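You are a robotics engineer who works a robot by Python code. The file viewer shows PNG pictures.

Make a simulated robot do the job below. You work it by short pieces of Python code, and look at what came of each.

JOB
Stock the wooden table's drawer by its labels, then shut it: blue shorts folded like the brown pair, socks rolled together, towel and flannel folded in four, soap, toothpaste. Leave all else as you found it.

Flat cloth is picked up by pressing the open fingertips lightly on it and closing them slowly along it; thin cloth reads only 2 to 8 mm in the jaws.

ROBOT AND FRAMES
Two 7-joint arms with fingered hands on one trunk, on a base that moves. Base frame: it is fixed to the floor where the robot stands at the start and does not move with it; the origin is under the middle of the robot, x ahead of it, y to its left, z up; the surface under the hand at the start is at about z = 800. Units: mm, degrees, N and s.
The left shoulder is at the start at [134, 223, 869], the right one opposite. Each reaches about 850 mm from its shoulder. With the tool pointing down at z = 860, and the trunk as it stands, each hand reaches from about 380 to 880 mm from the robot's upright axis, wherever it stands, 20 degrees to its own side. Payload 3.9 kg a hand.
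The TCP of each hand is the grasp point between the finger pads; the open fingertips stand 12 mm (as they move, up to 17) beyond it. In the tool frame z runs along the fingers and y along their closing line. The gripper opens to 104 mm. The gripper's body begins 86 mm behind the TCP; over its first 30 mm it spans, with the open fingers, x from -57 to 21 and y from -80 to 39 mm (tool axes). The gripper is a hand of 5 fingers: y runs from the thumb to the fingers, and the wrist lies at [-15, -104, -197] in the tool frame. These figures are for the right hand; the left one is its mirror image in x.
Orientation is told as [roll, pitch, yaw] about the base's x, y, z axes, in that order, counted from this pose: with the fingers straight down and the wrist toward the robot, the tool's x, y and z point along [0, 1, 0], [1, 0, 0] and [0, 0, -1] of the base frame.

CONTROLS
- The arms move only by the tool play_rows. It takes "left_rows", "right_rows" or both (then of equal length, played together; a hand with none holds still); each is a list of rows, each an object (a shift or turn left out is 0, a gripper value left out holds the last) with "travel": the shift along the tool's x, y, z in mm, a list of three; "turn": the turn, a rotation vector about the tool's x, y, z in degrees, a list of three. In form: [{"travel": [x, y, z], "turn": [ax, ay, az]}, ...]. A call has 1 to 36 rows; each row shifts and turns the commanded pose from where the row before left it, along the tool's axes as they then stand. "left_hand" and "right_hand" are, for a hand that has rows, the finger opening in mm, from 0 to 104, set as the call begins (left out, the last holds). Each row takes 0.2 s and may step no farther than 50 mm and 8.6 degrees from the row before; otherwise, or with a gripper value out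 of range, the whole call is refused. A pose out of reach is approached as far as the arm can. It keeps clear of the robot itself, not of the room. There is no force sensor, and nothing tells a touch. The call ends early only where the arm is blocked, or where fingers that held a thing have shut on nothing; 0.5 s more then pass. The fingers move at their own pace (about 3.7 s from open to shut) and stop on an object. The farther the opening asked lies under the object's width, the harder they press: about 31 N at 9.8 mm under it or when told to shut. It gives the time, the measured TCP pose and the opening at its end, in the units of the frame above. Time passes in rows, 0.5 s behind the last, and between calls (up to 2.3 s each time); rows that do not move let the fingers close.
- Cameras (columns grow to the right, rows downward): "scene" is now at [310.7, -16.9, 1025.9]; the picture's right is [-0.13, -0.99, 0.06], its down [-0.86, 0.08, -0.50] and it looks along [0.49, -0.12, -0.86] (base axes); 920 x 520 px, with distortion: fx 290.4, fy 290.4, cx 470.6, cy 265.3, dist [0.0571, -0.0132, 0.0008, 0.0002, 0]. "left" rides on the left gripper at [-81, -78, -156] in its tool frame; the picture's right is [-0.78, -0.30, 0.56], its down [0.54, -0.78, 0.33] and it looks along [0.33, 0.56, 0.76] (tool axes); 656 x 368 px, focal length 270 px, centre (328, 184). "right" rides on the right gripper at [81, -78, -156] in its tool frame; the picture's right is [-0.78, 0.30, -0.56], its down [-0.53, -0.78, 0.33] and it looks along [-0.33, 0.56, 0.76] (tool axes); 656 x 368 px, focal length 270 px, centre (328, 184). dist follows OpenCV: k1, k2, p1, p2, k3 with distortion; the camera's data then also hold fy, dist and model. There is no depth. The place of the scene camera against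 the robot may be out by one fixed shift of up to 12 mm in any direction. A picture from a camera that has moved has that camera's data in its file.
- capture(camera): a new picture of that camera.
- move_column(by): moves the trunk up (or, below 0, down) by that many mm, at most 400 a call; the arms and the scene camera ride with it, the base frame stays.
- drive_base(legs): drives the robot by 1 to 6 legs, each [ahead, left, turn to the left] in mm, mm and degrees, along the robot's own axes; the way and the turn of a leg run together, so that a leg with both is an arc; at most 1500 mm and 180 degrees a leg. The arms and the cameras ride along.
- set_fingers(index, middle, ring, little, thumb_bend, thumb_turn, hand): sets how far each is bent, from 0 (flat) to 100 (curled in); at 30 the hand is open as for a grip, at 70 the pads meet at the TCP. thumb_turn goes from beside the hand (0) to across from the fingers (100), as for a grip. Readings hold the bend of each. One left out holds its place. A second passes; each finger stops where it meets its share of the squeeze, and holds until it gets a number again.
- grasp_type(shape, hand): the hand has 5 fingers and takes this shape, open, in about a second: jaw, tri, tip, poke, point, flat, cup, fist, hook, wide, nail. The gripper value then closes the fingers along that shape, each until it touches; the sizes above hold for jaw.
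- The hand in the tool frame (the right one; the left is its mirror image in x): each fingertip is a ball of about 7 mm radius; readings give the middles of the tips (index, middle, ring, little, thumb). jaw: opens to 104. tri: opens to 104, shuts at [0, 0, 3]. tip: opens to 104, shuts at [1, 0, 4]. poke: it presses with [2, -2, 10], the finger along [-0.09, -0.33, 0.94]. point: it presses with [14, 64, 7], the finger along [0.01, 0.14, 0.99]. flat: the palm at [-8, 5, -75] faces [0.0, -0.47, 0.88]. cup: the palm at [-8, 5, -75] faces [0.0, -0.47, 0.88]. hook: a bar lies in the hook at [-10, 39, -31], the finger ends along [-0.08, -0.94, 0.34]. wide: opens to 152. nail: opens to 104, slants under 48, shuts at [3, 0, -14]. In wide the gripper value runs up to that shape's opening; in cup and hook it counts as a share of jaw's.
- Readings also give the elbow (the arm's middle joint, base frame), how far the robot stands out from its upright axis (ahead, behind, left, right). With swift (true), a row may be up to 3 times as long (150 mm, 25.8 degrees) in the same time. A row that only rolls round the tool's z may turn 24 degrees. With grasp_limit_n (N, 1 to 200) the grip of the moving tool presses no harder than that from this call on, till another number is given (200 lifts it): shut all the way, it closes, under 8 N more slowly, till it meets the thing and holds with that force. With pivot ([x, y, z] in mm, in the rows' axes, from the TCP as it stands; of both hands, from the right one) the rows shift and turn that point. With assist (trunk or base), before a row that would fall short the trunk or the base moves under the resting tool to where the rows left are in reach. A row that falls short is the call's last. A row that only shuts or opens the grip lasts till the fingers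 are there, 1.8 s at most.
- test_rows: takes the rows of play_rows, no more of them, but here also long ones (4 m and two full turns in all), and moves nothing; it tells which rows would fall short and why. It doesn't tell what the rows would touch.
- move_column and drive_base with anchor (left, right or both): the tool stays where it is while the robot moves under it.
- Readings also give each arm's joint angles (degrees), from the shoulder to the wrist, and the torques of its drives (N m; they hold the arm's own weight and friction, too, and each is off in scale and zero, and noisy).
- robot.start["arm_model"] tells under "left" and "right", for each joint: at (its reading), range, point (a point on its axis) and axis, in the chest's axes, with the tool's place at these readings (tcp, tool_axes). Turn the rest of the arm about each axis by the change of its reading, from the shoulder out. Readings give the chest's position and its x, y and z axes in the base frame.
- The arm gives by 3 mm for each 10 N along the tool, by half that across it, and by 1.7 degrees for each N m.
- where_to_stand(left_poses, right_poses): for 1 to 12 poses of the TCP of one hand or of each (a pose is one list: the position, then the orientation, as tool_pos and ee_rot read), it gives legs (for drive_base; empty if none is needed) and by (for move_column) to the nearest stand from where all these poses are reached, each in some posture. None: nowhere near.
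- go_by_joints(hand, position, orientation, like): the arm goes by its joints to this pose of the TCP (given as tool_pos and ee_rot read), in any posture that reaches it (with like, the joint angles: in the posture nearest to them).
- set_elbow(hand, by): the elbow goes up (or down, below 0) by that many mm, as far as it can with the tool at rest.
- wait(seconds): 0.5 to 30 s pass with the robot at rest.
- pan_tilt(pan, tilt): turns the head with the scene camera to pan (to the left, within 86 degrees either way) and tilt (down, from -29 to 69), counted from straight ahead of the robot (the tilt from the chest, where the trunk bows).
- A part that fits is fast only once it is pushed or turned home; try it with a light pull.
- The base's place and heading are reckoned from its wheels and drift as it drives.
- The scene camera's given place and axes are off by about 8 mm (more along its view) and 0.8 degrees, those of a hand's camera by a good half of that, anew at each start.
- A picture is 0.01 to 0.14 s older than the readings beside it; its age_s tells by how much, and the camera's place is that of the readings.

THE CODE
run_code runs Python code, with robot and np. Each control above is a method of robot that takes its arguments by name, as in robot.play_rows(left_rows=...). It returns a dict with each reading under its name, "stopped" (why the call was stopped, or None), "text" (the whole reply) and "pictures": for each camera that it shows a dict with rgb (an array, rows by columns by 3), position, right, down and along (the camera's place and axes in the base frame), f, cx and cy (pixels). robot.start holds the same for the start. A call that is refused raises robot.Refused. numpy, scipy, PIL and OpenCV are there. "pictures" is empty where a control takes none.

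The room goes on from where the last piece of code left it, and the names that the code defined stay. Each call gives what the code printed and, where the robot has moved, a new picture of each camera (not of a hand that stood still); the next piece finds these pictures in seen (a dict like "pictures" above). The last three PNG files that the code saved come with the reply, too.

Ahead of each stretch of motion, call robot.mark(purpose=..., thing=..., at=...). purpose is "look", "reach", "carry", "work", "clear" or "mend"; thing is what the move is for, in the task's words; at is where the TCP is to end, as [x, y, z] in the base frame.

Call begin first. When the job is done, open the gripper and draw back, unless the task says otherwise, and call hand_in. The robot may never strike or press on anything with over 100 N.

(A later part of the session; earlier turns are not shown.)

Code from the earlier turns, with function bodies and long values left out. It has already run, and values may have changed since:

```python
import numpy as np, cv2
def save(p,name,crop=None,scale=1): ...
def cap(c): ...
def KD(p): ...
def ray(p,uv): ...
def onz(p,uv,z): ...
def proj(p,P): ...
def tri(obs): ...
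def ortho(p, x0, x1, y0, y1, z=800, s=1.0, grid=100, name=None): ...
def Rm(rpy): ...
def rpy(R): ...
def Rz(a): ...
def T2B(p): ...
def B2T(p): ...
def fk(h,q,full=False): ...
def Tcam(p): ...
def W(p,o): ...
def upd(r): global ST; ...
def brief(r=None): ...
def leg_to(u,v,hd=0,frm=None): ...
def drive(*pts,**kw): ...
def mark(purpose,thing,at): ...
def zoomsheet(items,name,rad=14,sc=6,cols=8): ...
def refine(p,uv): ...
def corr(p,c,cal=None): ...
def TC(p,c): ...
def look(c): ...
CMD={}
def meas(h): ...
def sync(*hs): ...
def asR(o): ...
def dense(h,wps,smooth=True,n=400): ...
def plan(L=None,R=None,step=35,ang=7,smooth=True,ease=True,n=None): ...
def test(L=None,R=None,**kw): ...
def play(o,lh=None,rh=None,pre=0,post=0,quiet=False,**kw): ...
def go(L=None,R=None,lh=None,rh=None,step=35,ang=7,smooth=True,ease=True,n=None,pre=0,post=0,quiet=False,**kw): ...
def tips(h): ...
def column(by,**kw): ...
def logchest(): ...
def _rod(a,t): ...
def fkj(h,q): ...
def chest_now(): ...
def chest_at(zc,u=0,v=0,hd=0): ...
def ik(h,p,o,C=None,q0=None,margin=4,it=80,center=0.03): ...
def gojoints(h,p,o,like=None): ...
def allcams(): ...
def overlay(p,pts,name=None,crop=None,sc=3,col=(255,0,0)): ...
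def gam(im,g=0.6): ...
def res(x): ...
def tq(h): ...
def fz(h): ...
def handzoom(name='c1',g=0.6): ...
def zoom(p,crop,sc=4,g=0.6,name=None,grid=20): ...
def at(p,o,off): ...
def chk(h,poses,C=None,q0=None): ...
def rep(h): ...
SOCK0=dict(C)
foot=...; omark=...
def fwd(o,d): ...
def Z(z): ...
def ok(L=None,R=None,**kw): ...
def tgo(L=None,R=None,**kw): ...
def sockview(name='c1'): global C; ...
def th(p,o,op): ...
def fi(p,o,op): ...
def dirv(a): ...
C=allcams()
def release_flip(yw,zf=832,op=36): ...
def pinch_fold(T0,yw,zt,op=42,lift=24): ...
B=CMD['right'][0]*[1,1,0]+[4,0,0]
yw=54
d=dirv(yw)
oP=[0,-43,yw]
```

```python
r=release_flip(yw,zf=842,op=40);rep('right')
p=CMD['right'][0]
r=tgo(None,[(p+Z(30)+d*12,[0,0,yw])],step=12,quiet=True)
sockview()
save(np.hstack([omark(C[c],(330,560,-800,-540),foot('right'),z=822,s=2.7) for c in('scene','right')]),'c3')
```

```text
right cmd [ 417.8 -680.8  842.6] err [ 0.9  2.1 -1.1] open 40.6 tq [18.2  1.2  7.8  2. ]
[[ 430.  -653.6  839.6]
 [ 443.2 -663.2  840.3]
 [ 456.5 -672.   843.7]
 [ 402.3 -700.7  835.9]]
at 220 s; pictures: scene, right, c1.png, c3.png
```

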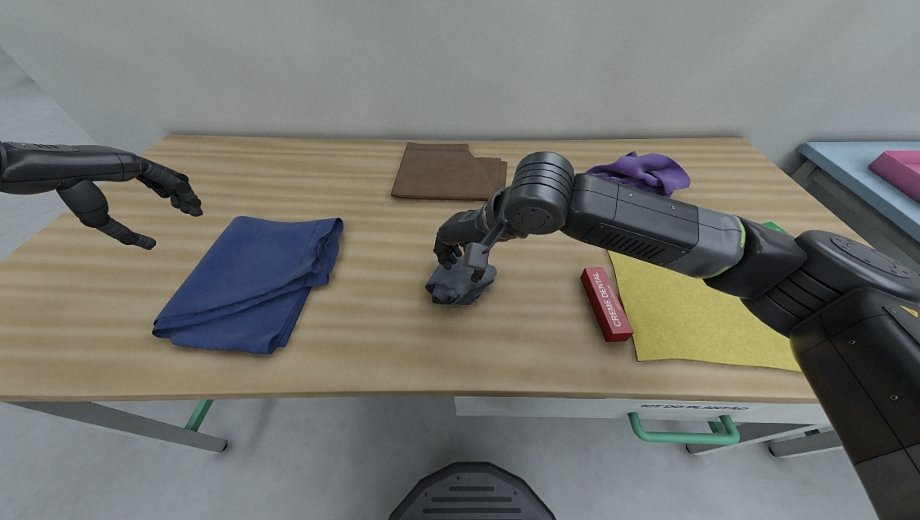

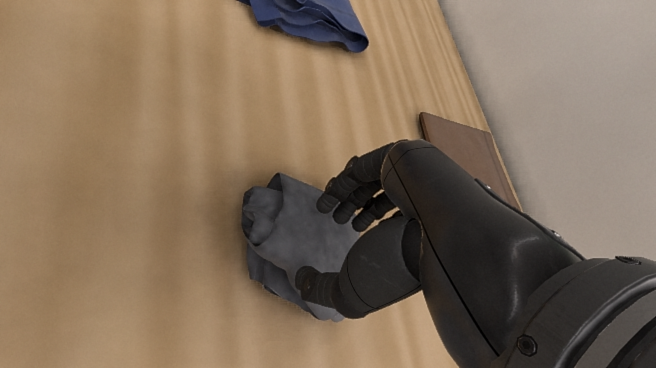

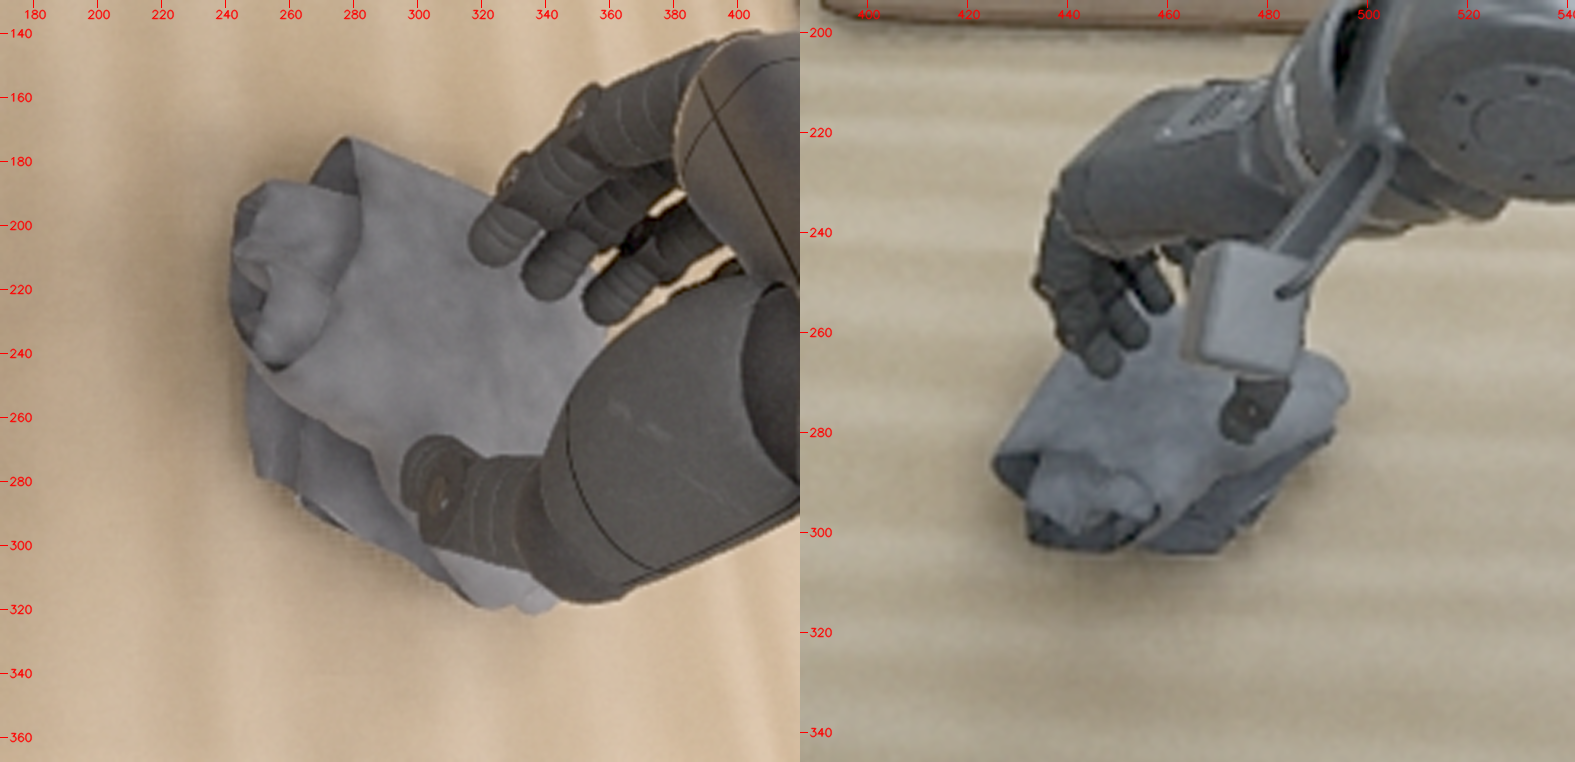

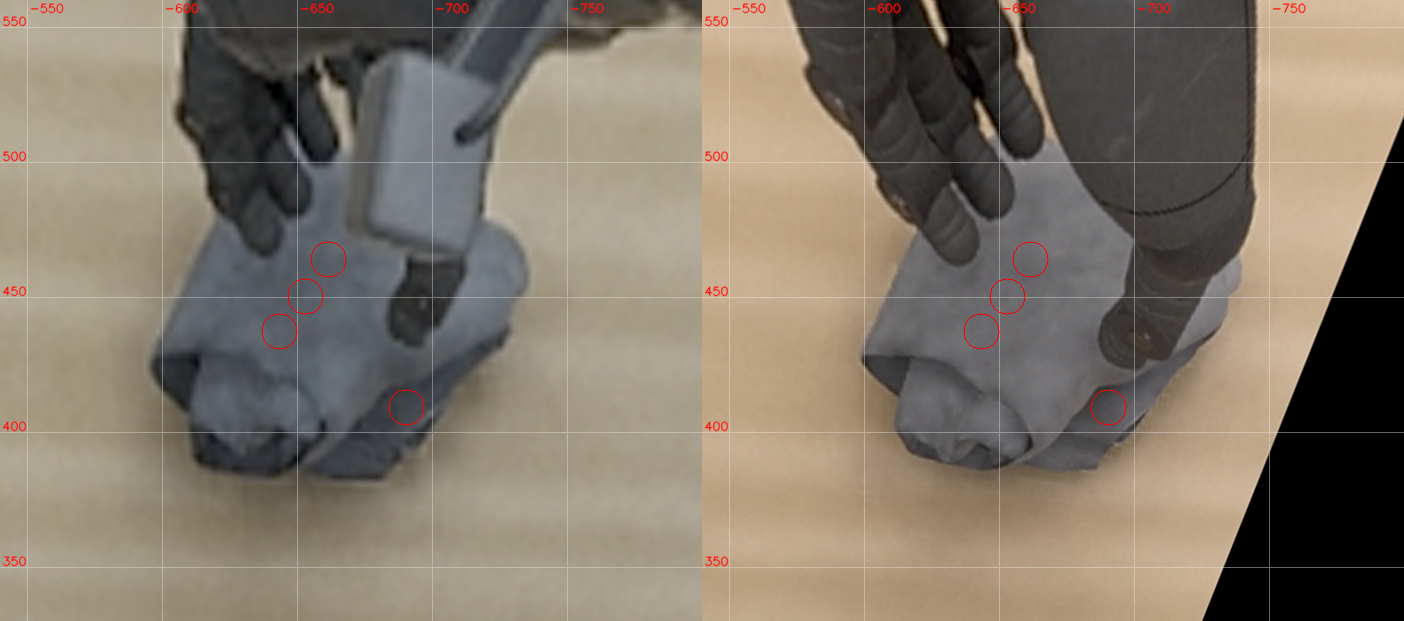

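```python
mark('clear','socks',[440,-1020,1010])
r=tgo(None,[([430,-720,940],[0,0,45]),([430,-1020,1010],[0,-5,25])],rh=50,step=40,quiet=True)
mark('reach','towel',[490,-1420,1010])
r=drive((15,-1080,-1.2));sync();brief(r)
C=allcams();ortho(C['scene'],150,1050,-1650,-550,z=806,s=1.3,grid=50,name='c1')
c=proj(C['scene'],[[790,-1130,830]])[0].astype(int);zoom(C['scene'],(c[0]-80,c[1]-50,c[0]+80,c[1]+50),8,g=0.7,name='c2')
```

```text
t=226.6 stopped=None base(T)=[   11.7 -1079.5] hd=-1.1 chest=[   15.4 -1078.2  1099.7] trunk=[-216.0, 176.0] out=[550.0, 410.0, 610.0, 610.0]
 left p=[ 482.3 -666.7  985.5] o=[  0.   -4.9 -25.6] open=49.9 elbow=[  93.3 -529.2 1101. ] q=[ 97.  89. -76. 105. 100. -62.  -8.]
 right p=[  486.7 -1420.   1007.9] o=[ 0.  -5.3 24.7] open=48.6 elbow=[  133.4 -1618.7  1085. ] q=[ 82.  77. -55. 111.  89. -69.   8.]
at 227 s; pictures: scene, right, left, c1.png, c2.png
```

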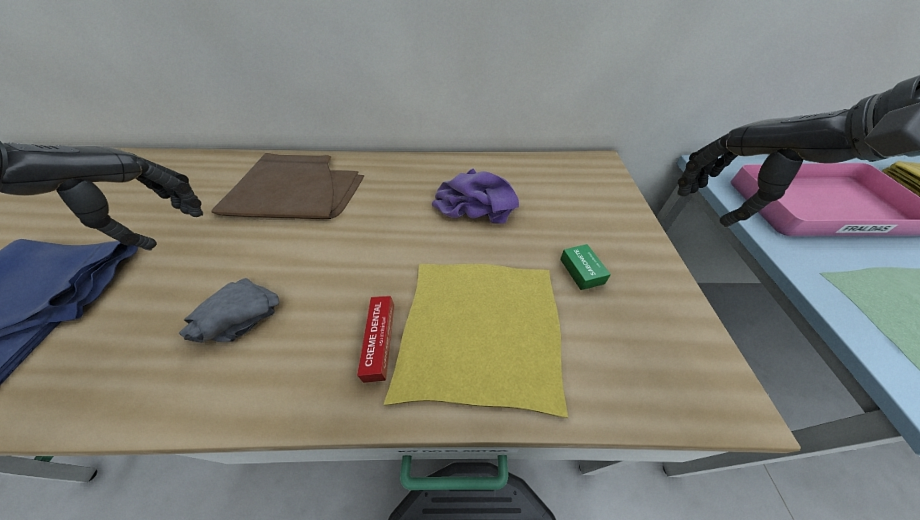

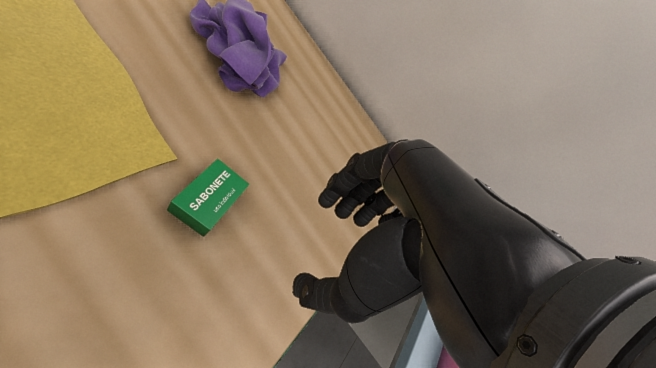

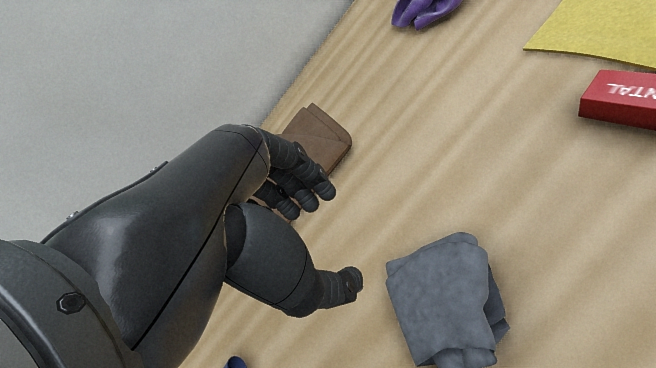

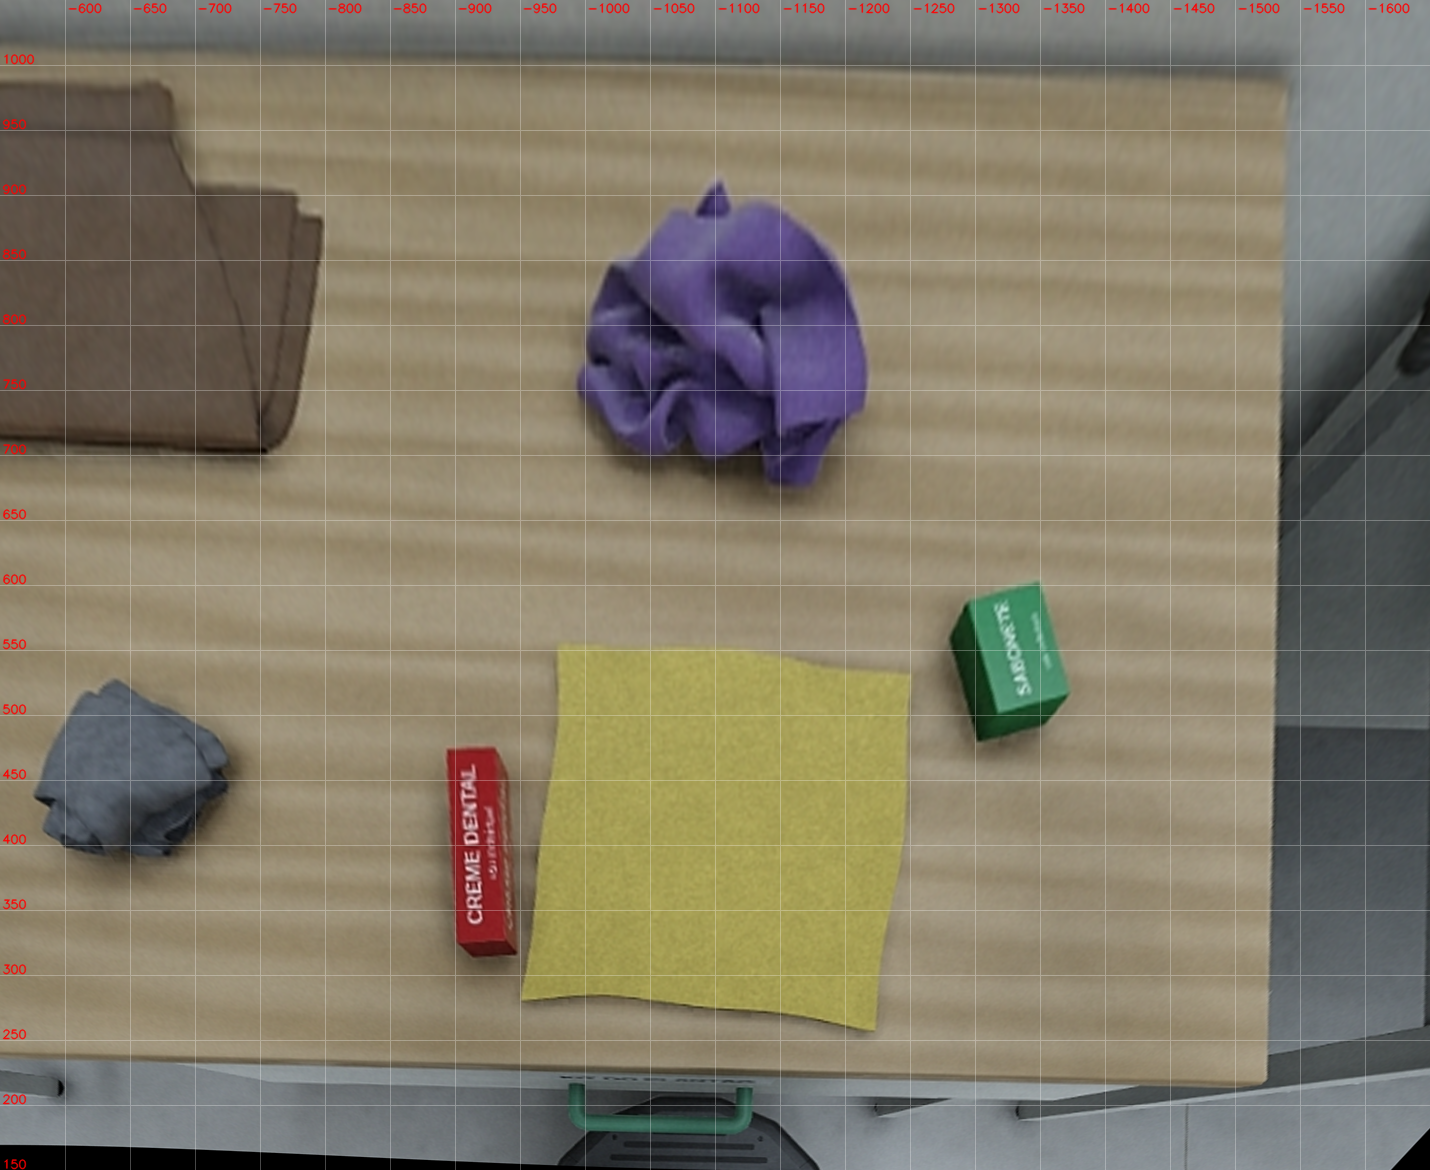

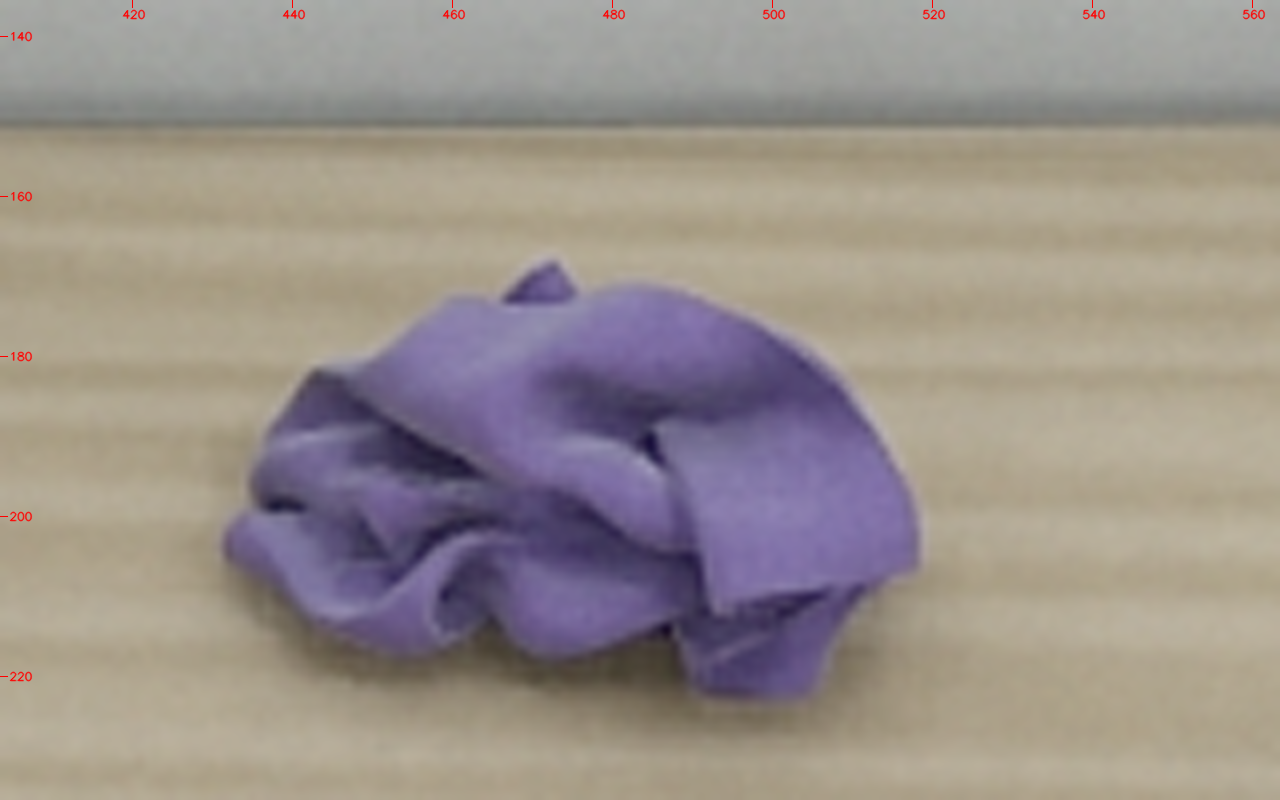

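```python
zoom(C['right'],(170,0,300,110),9,g=0.7,name='c1',grid=10)
zoom(SOCK0['scene'],(570,140,700,215),9,g=0.7,name='c2',grid=10)
def epi(p1,uv,p2,zs=range(800,900,10)):
    for z in zs: 
        X=onz(p1,[uv],z);print(z,X,proj(p2,[X])[0])
epi(C['scene'],(493,212),C['right'])
zoom(C['left'],(370,215,530,368),5,g=0.7,name='c3')
```

```text
800 [  723.7 -1149.3   800. ] [239.1  74.8]
810 [  712.  -1147.9   810. ] [235.5  71.4]
820 [  700.2 -1146.4   820. ] [231.7  67.9]
830 [  688.4 -1145.    830. ] [227.6  64.1]
840 [  676.7 -1143.5   840. ] [223.2  60. ]
850 [  664.9 -1142.    850. ] [218.4  55.6]
860 [  653.1 -1140.6   860. ] [213.4  50.9]
870 [  641.4 -1139.1   870. ] [207.9  45.8]
880 [  629.6 -1137.7   880. ] [201.9  40.3]
890 [  617.8 -1136.2   890. ] [195.5  34.4]
at 227 s; pictures: c1.png, c2.png, c3.png
```

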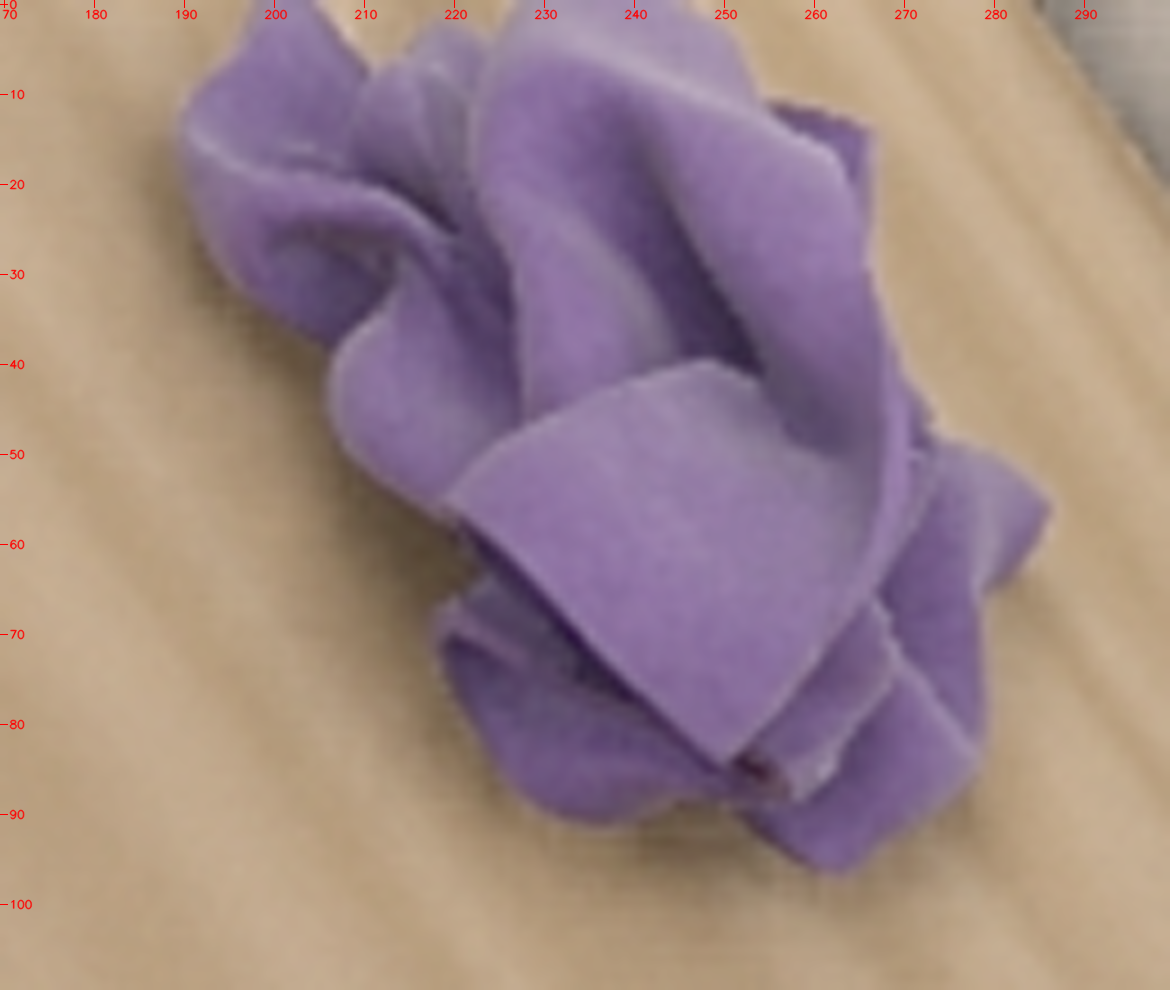

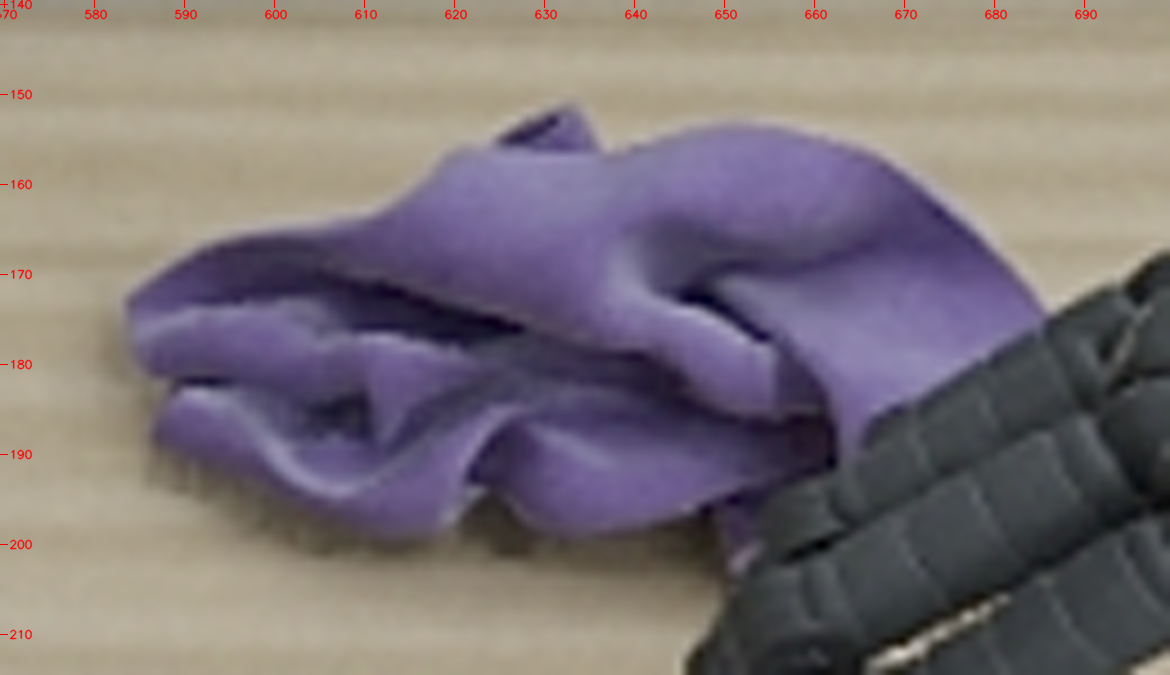

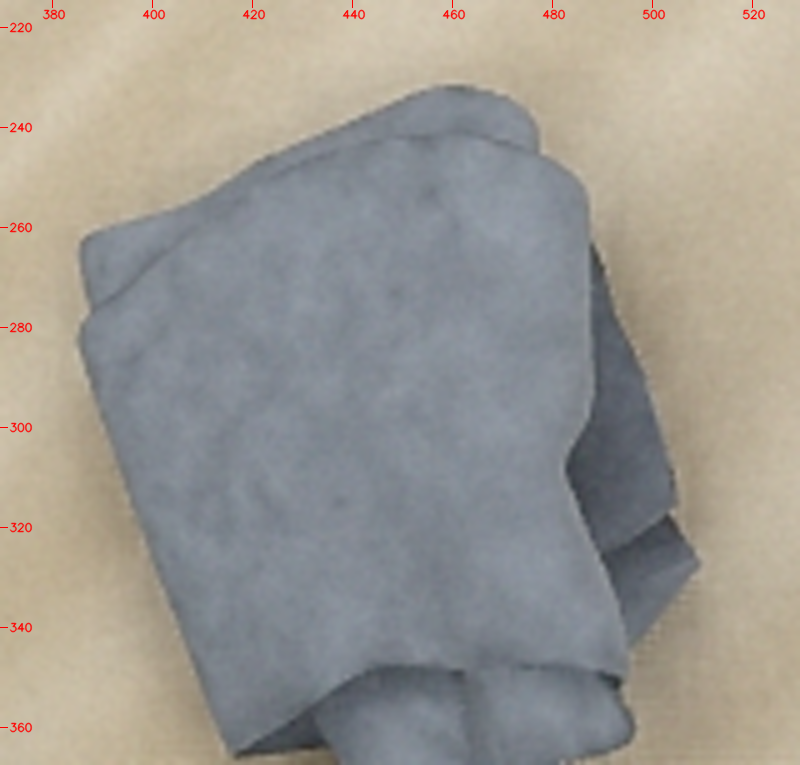

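```python
for a,b in(((493,212),(219,55.5)),((486,189),(248,40)),((518,207),(250,84)),((490,221),(218,70)),((505,222),(233,91))):
    print(tri([(C['scene'],a),(C['right'],b)]))
oC=[0,-40,-30];tz=asR(oC)[:,2]
G=np.array([683,-1152,851.])
pre=G-dirv(-30)*70+Z(12)
mark('reach','towel',G)
r=tgo([([560,-950,940],[0,-25,-30]),(pre,oC)],None,lh=36,step=[40,30])
C=allcams();zoom(C['left'],(230,60,520,340),3.4,g=0.7,name='c1')
```

```text
(array([  665.7, -1142.1,   849.8]), [0.4, 0.4])
(array([  731.8, -1129.8,   862.1]), [1.0, 1.0])
(array([  681.9, -1200.6,   849.4]), [0.4, 0.4])
(array([  681.1, -1138.3,   809.3]), [0.5, 0.5])
(array([  688.2, -1176. ,   798.7]), [0.5, 0.5])
left err [0.8 0.9 0.7]
t=230.7 stopped=None base(T)=[   11.7 -1079.6] hd=-1.1 chest=[   16.5 -1079.5  1099.2] trunk=[-216.0, 176.0] out=[660.0, 410.0, 430.0, 610.0]
 left p=[  623.2 -1116.1   863.7] o=[  0.2 -40.1 -30.2] open=35.8 elbow=[ 318.1 -726.   941. ] q=[ 64.  28. -75.  99.  -4. -40.  69.]
 right p=[  487.3 -1420.6  1007.5] o=[ 0.  -5.3 24.7] open=48.6 elbow=[  133.4 -1618.7  1085. ] q=[ 82.  77. -55. 111.  89. -69.   8.]
at 231 s; pictures: scene, left, c1.png
```

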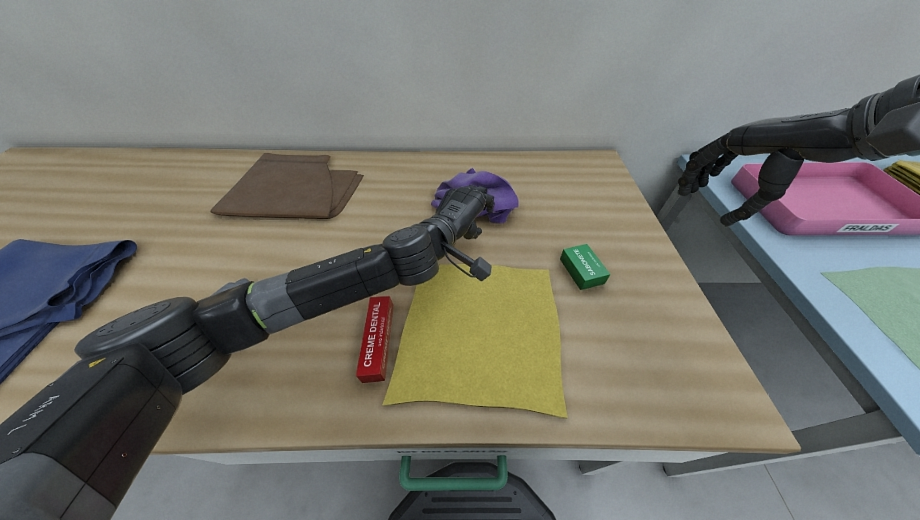

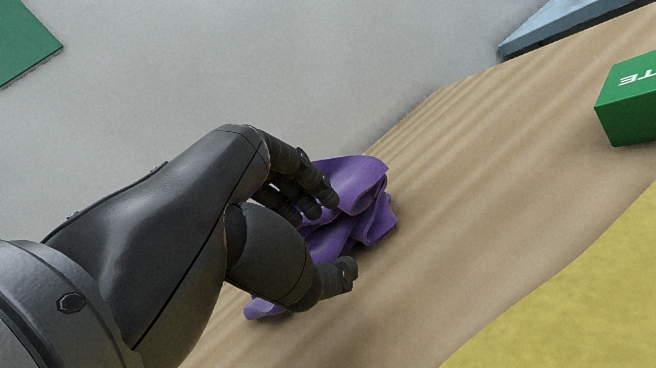

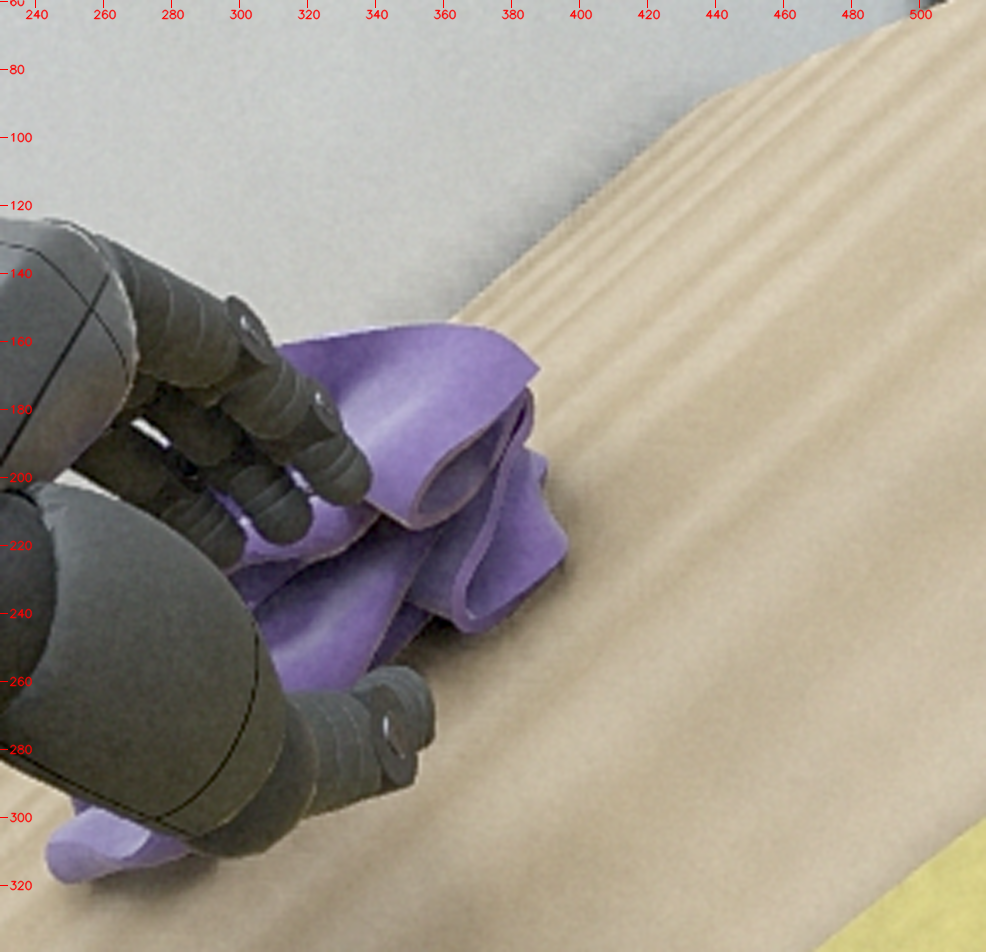

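```python
def avgcap(c,n=6):
    ps=[cap(c) for _ in range(n)]
    p=TC(ps[0],c);p['rgb']=np.mean([q['rgb'].astype('f4') for q in ps],0).round().astype('u1');return p
pl=avgcap('left');pr=avgcap('right')
zoom(pl,(315,145,415,255),9,g=0.75,name='c1',grid=10)
zoom(pr,(200,25,295,105),11,g=0.75,name='c2',grid=10)
print(proj(pl,[[665.7,-1142.1,849.8],[681.9,-1200.6,849.4],[731.8,-1129.8,862.1]]))
```

```text
[[348.9 210.9]
 [386.5 168.2]
 [312.7 200.7]]
at 231 s; pictures: c1.png, c2.png
```

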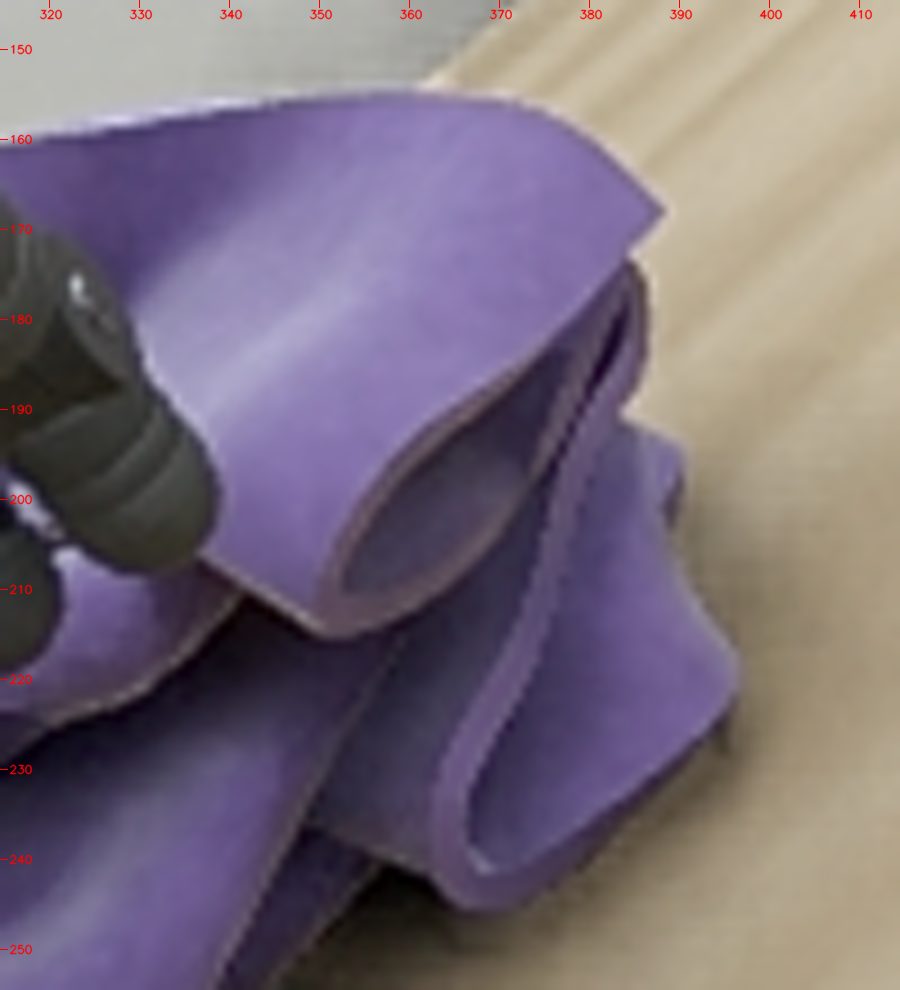

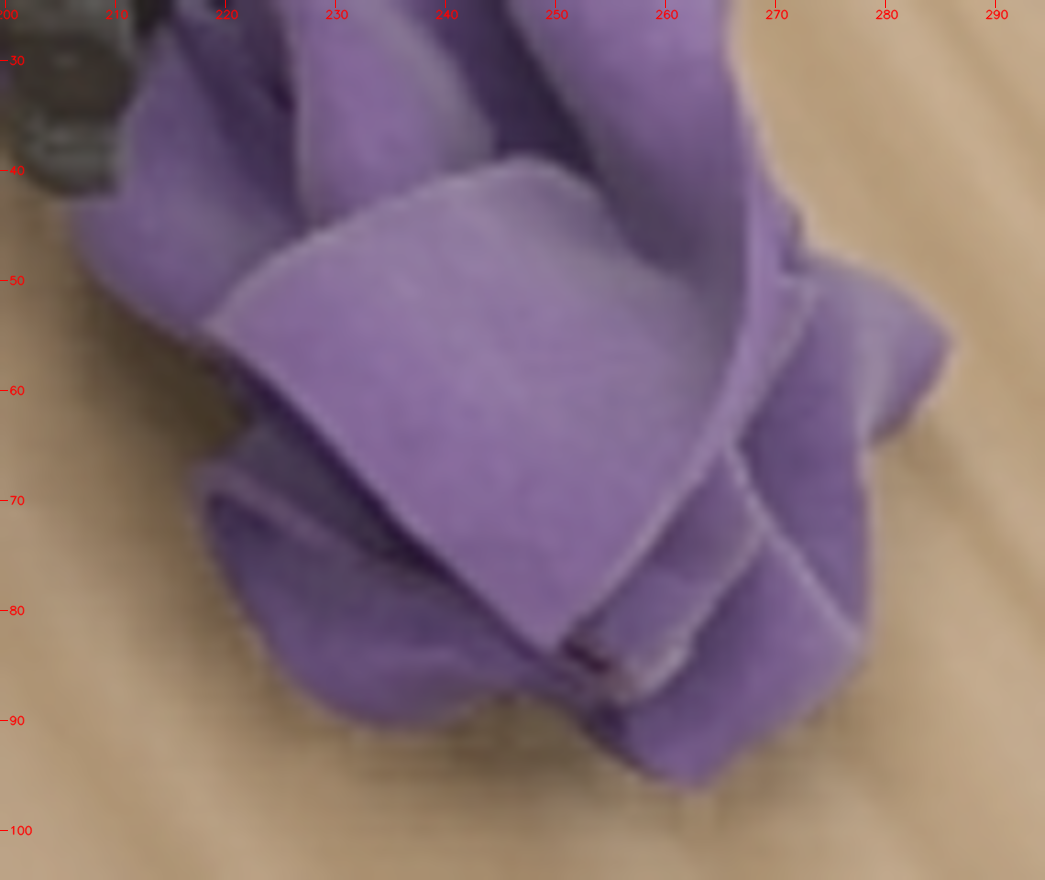

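```python
cA,e=tri([(C['scene'],(518,207)),(pr,(249.5,83.5)),(pl,(388,168))]);cB,e2=tri([(pr,(218,54)),(pl,(350,212))]);print(cA,e,cB,e2)
def onplane(p,uv,X0,n):
    d=ray(p,uv);t=((X0-p['position'])@n)/(d@n);return p['position']+d*t[:,None]
nn=np.cross(cA-cB,[0,0,1]);nn/=np.linalg.norm(nn);print(nn)
print('top hem',onplane(pl,[(355,199),(362,190),(370,185),(378,179),(384,173)],cA,nn))
print('2nd hem',onplane(pl,[(356,212),(364,208),(371,200),(377,187),(383,176)],cA,nn))
print('3rd hem',onplane(pl,[(385,184),(377,200),(372,218),(364,235)],cA,nn))
print(tri([(pr,(256,88)),(pl,(385,174))]),tri([(pr,(218,69)),(pl,(364,241))]),tri([(pr,(262,96)),(pl,(396,222))]))
```

```text
[  680.4 -1201.    849.6] [0.4, 1.0, 0.6] [  664.7 -1141.3   849.9] [1.3, 1.3]
[-1.  -0.3  0. ]
top hem [[  668.  -1153.6   853.3]
 [  670.9 -1164.6   854. ]
 [  673.4 -1174.3   851.4]
 [  676.2 -1185.    849.3]
 [  678.7 -1194.3   848.8]]
2nd hem [[  666.1 -1146.5   844.3]
 [  668.3 -1155.    841. ]
 [  671.1 -1165.5   840.8]
 [  674.6 -1178.9   844.8]
 [  677.9 -1191.4   847.5]]
3rd hem [[  677.  -1187.8   840.5]
 [  672.4 -1170.4   836.2]
 [  668.3 -1155.    828.4]
 [  664.  -1138.5   823.9]]
(array([  699.8, -1203.5,   838.5]), [1.1, 1.1]) (array([  682.1, -1137.7,   810.3]), [0.0, 0.0]) (array([  758.8, -1193. ,   767.1]), [8.9, 8.9])
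at 231 s; pictures: none, as the robot has not moved
```

```python
oC=[0,-40,-8]
mark('reach','towel',[695,-1183,855])
Lw=[th([650,-1172,838],oC,36),th([677,-1182,838],oC,36),th([682,-1182,847],oC,36),th([690,-1182,851],oC,36)]
r=tgo(Lw,None,step=[20,10,6,6],quiet=True);rep('left')
pl=avgcap('left',3);zoom(pl,(290,170,420,300),7,g=0.75,name='c1',grid=10)
pr=avgcap('right',3);zoom(pr,(180,10,300,115),8,g=0.75,name='c2',grid=10)
```

```text
left cmd [  707.1 -1184.4   870.1] err [ 1.2  1.5 -0.1] open 35.8 tq [19.2 -4.2  4.5  4.8]
[[  729.  -1191.3   882.8]
 [  731.1 -1175.9   883.2]
 [  731.3 -1159.    886.7]
 [  690.4 -1180.9   850.4]]
at 234 s; pictures: scene, left, c1.png, c2.png
```

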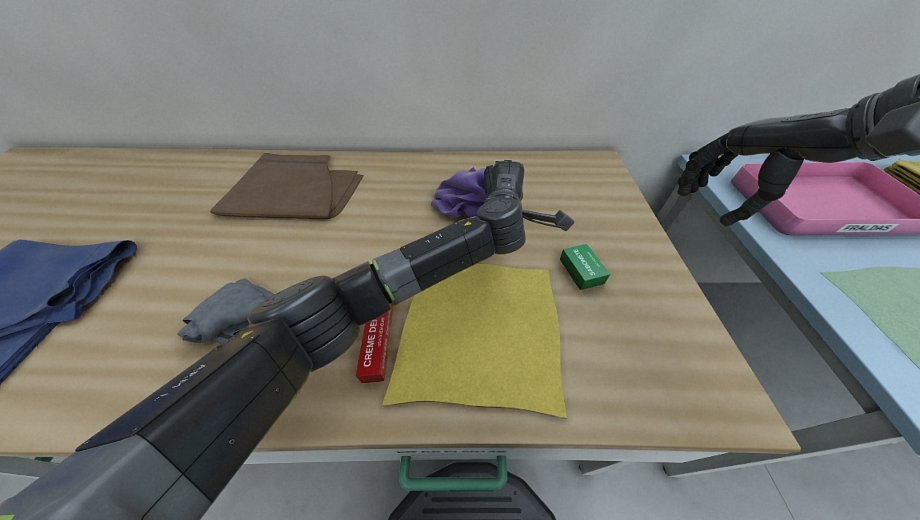

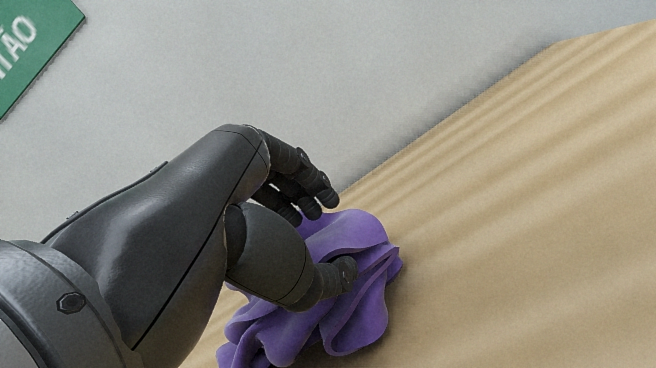

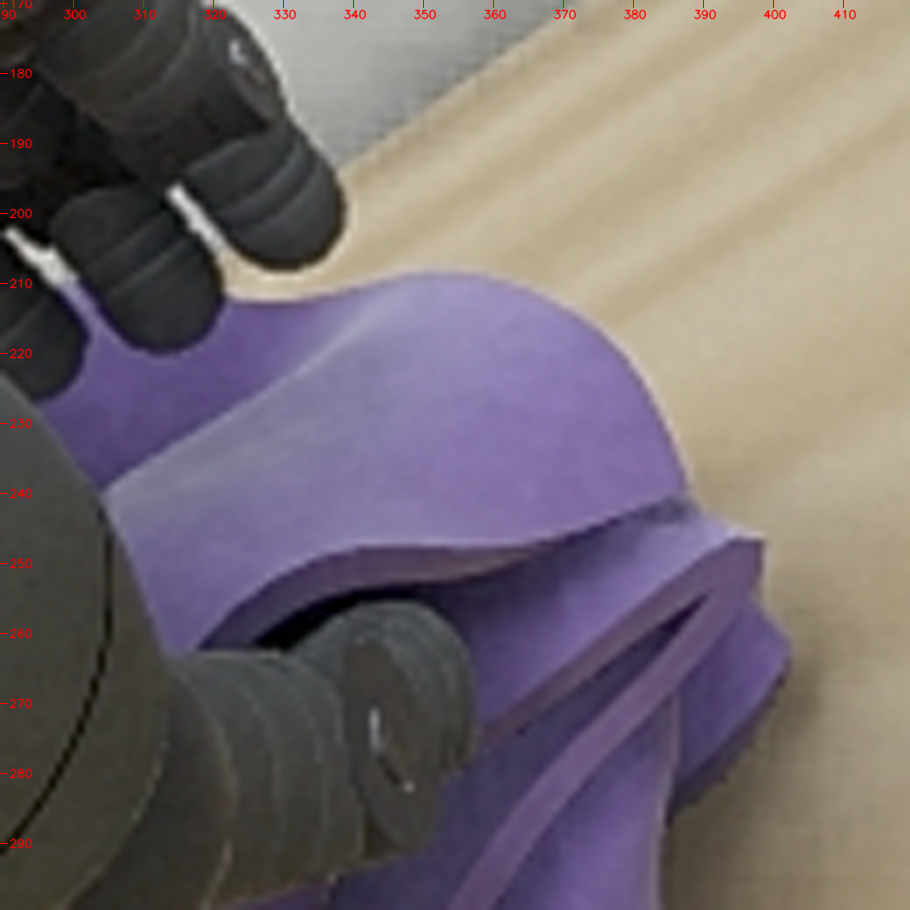

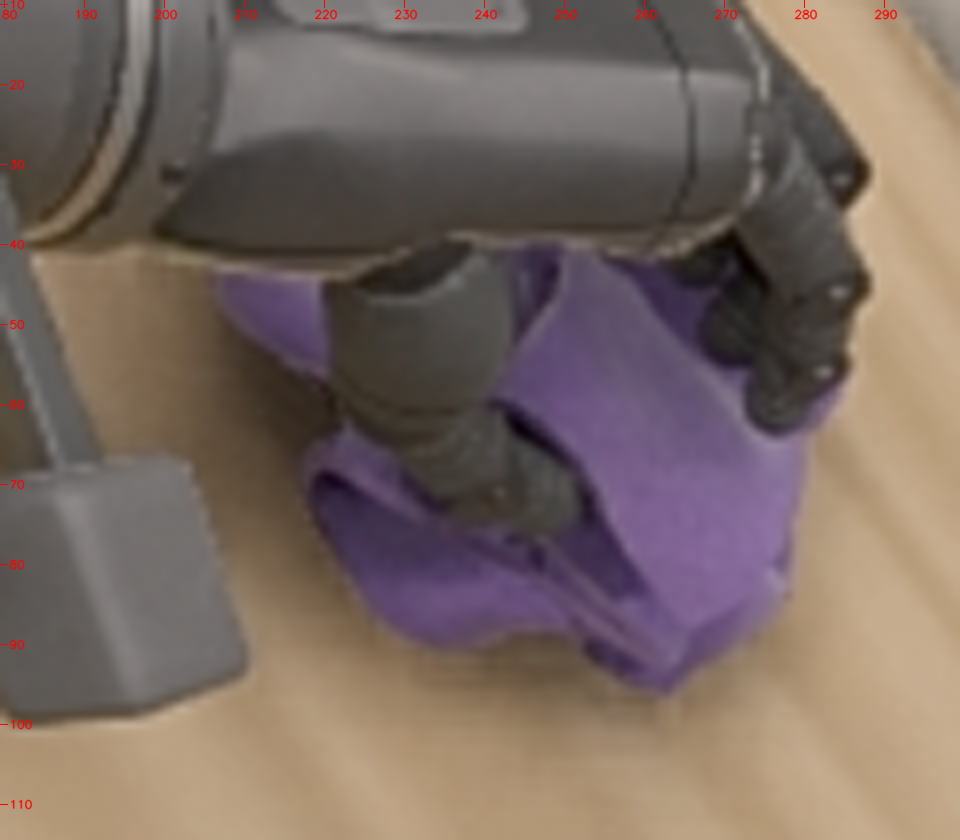

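```python
r=go([th([696,-1187,850],oC,0)],None,lh=0,n=7,ease=False,post=2,quiet=True);rep('left')
pl=avgcap('left',3);zoom(pl,(290,170,420,300),7,g=0.75,name='c1',grid=10)
mark('carry','towel',[690,-1180,930])
r=tgo([([695,-1185,900],oC),([690,-1175,940],oC)],None,step=20,quiet=True)
pl=avgcap('left',3);zoom(pl,(250,170,450,368),4.5,g=0.75,name='c2',grid=10)
```

```text
left cmd [  699.5 -1187.5   857.5] err [1.4 1.2 0.3] open 0.0 tq [18.1 -4.3  3.8  4.7]
[[  704.8 -1192.6   856.3]
 [  706.8 -1178.9   854.7]
 [  704.6 -1159.7   858.3]
 [  696.1 -1185.6   848.5]]
at 237 s; pictures: scene, left, c1.png, c2.png
```

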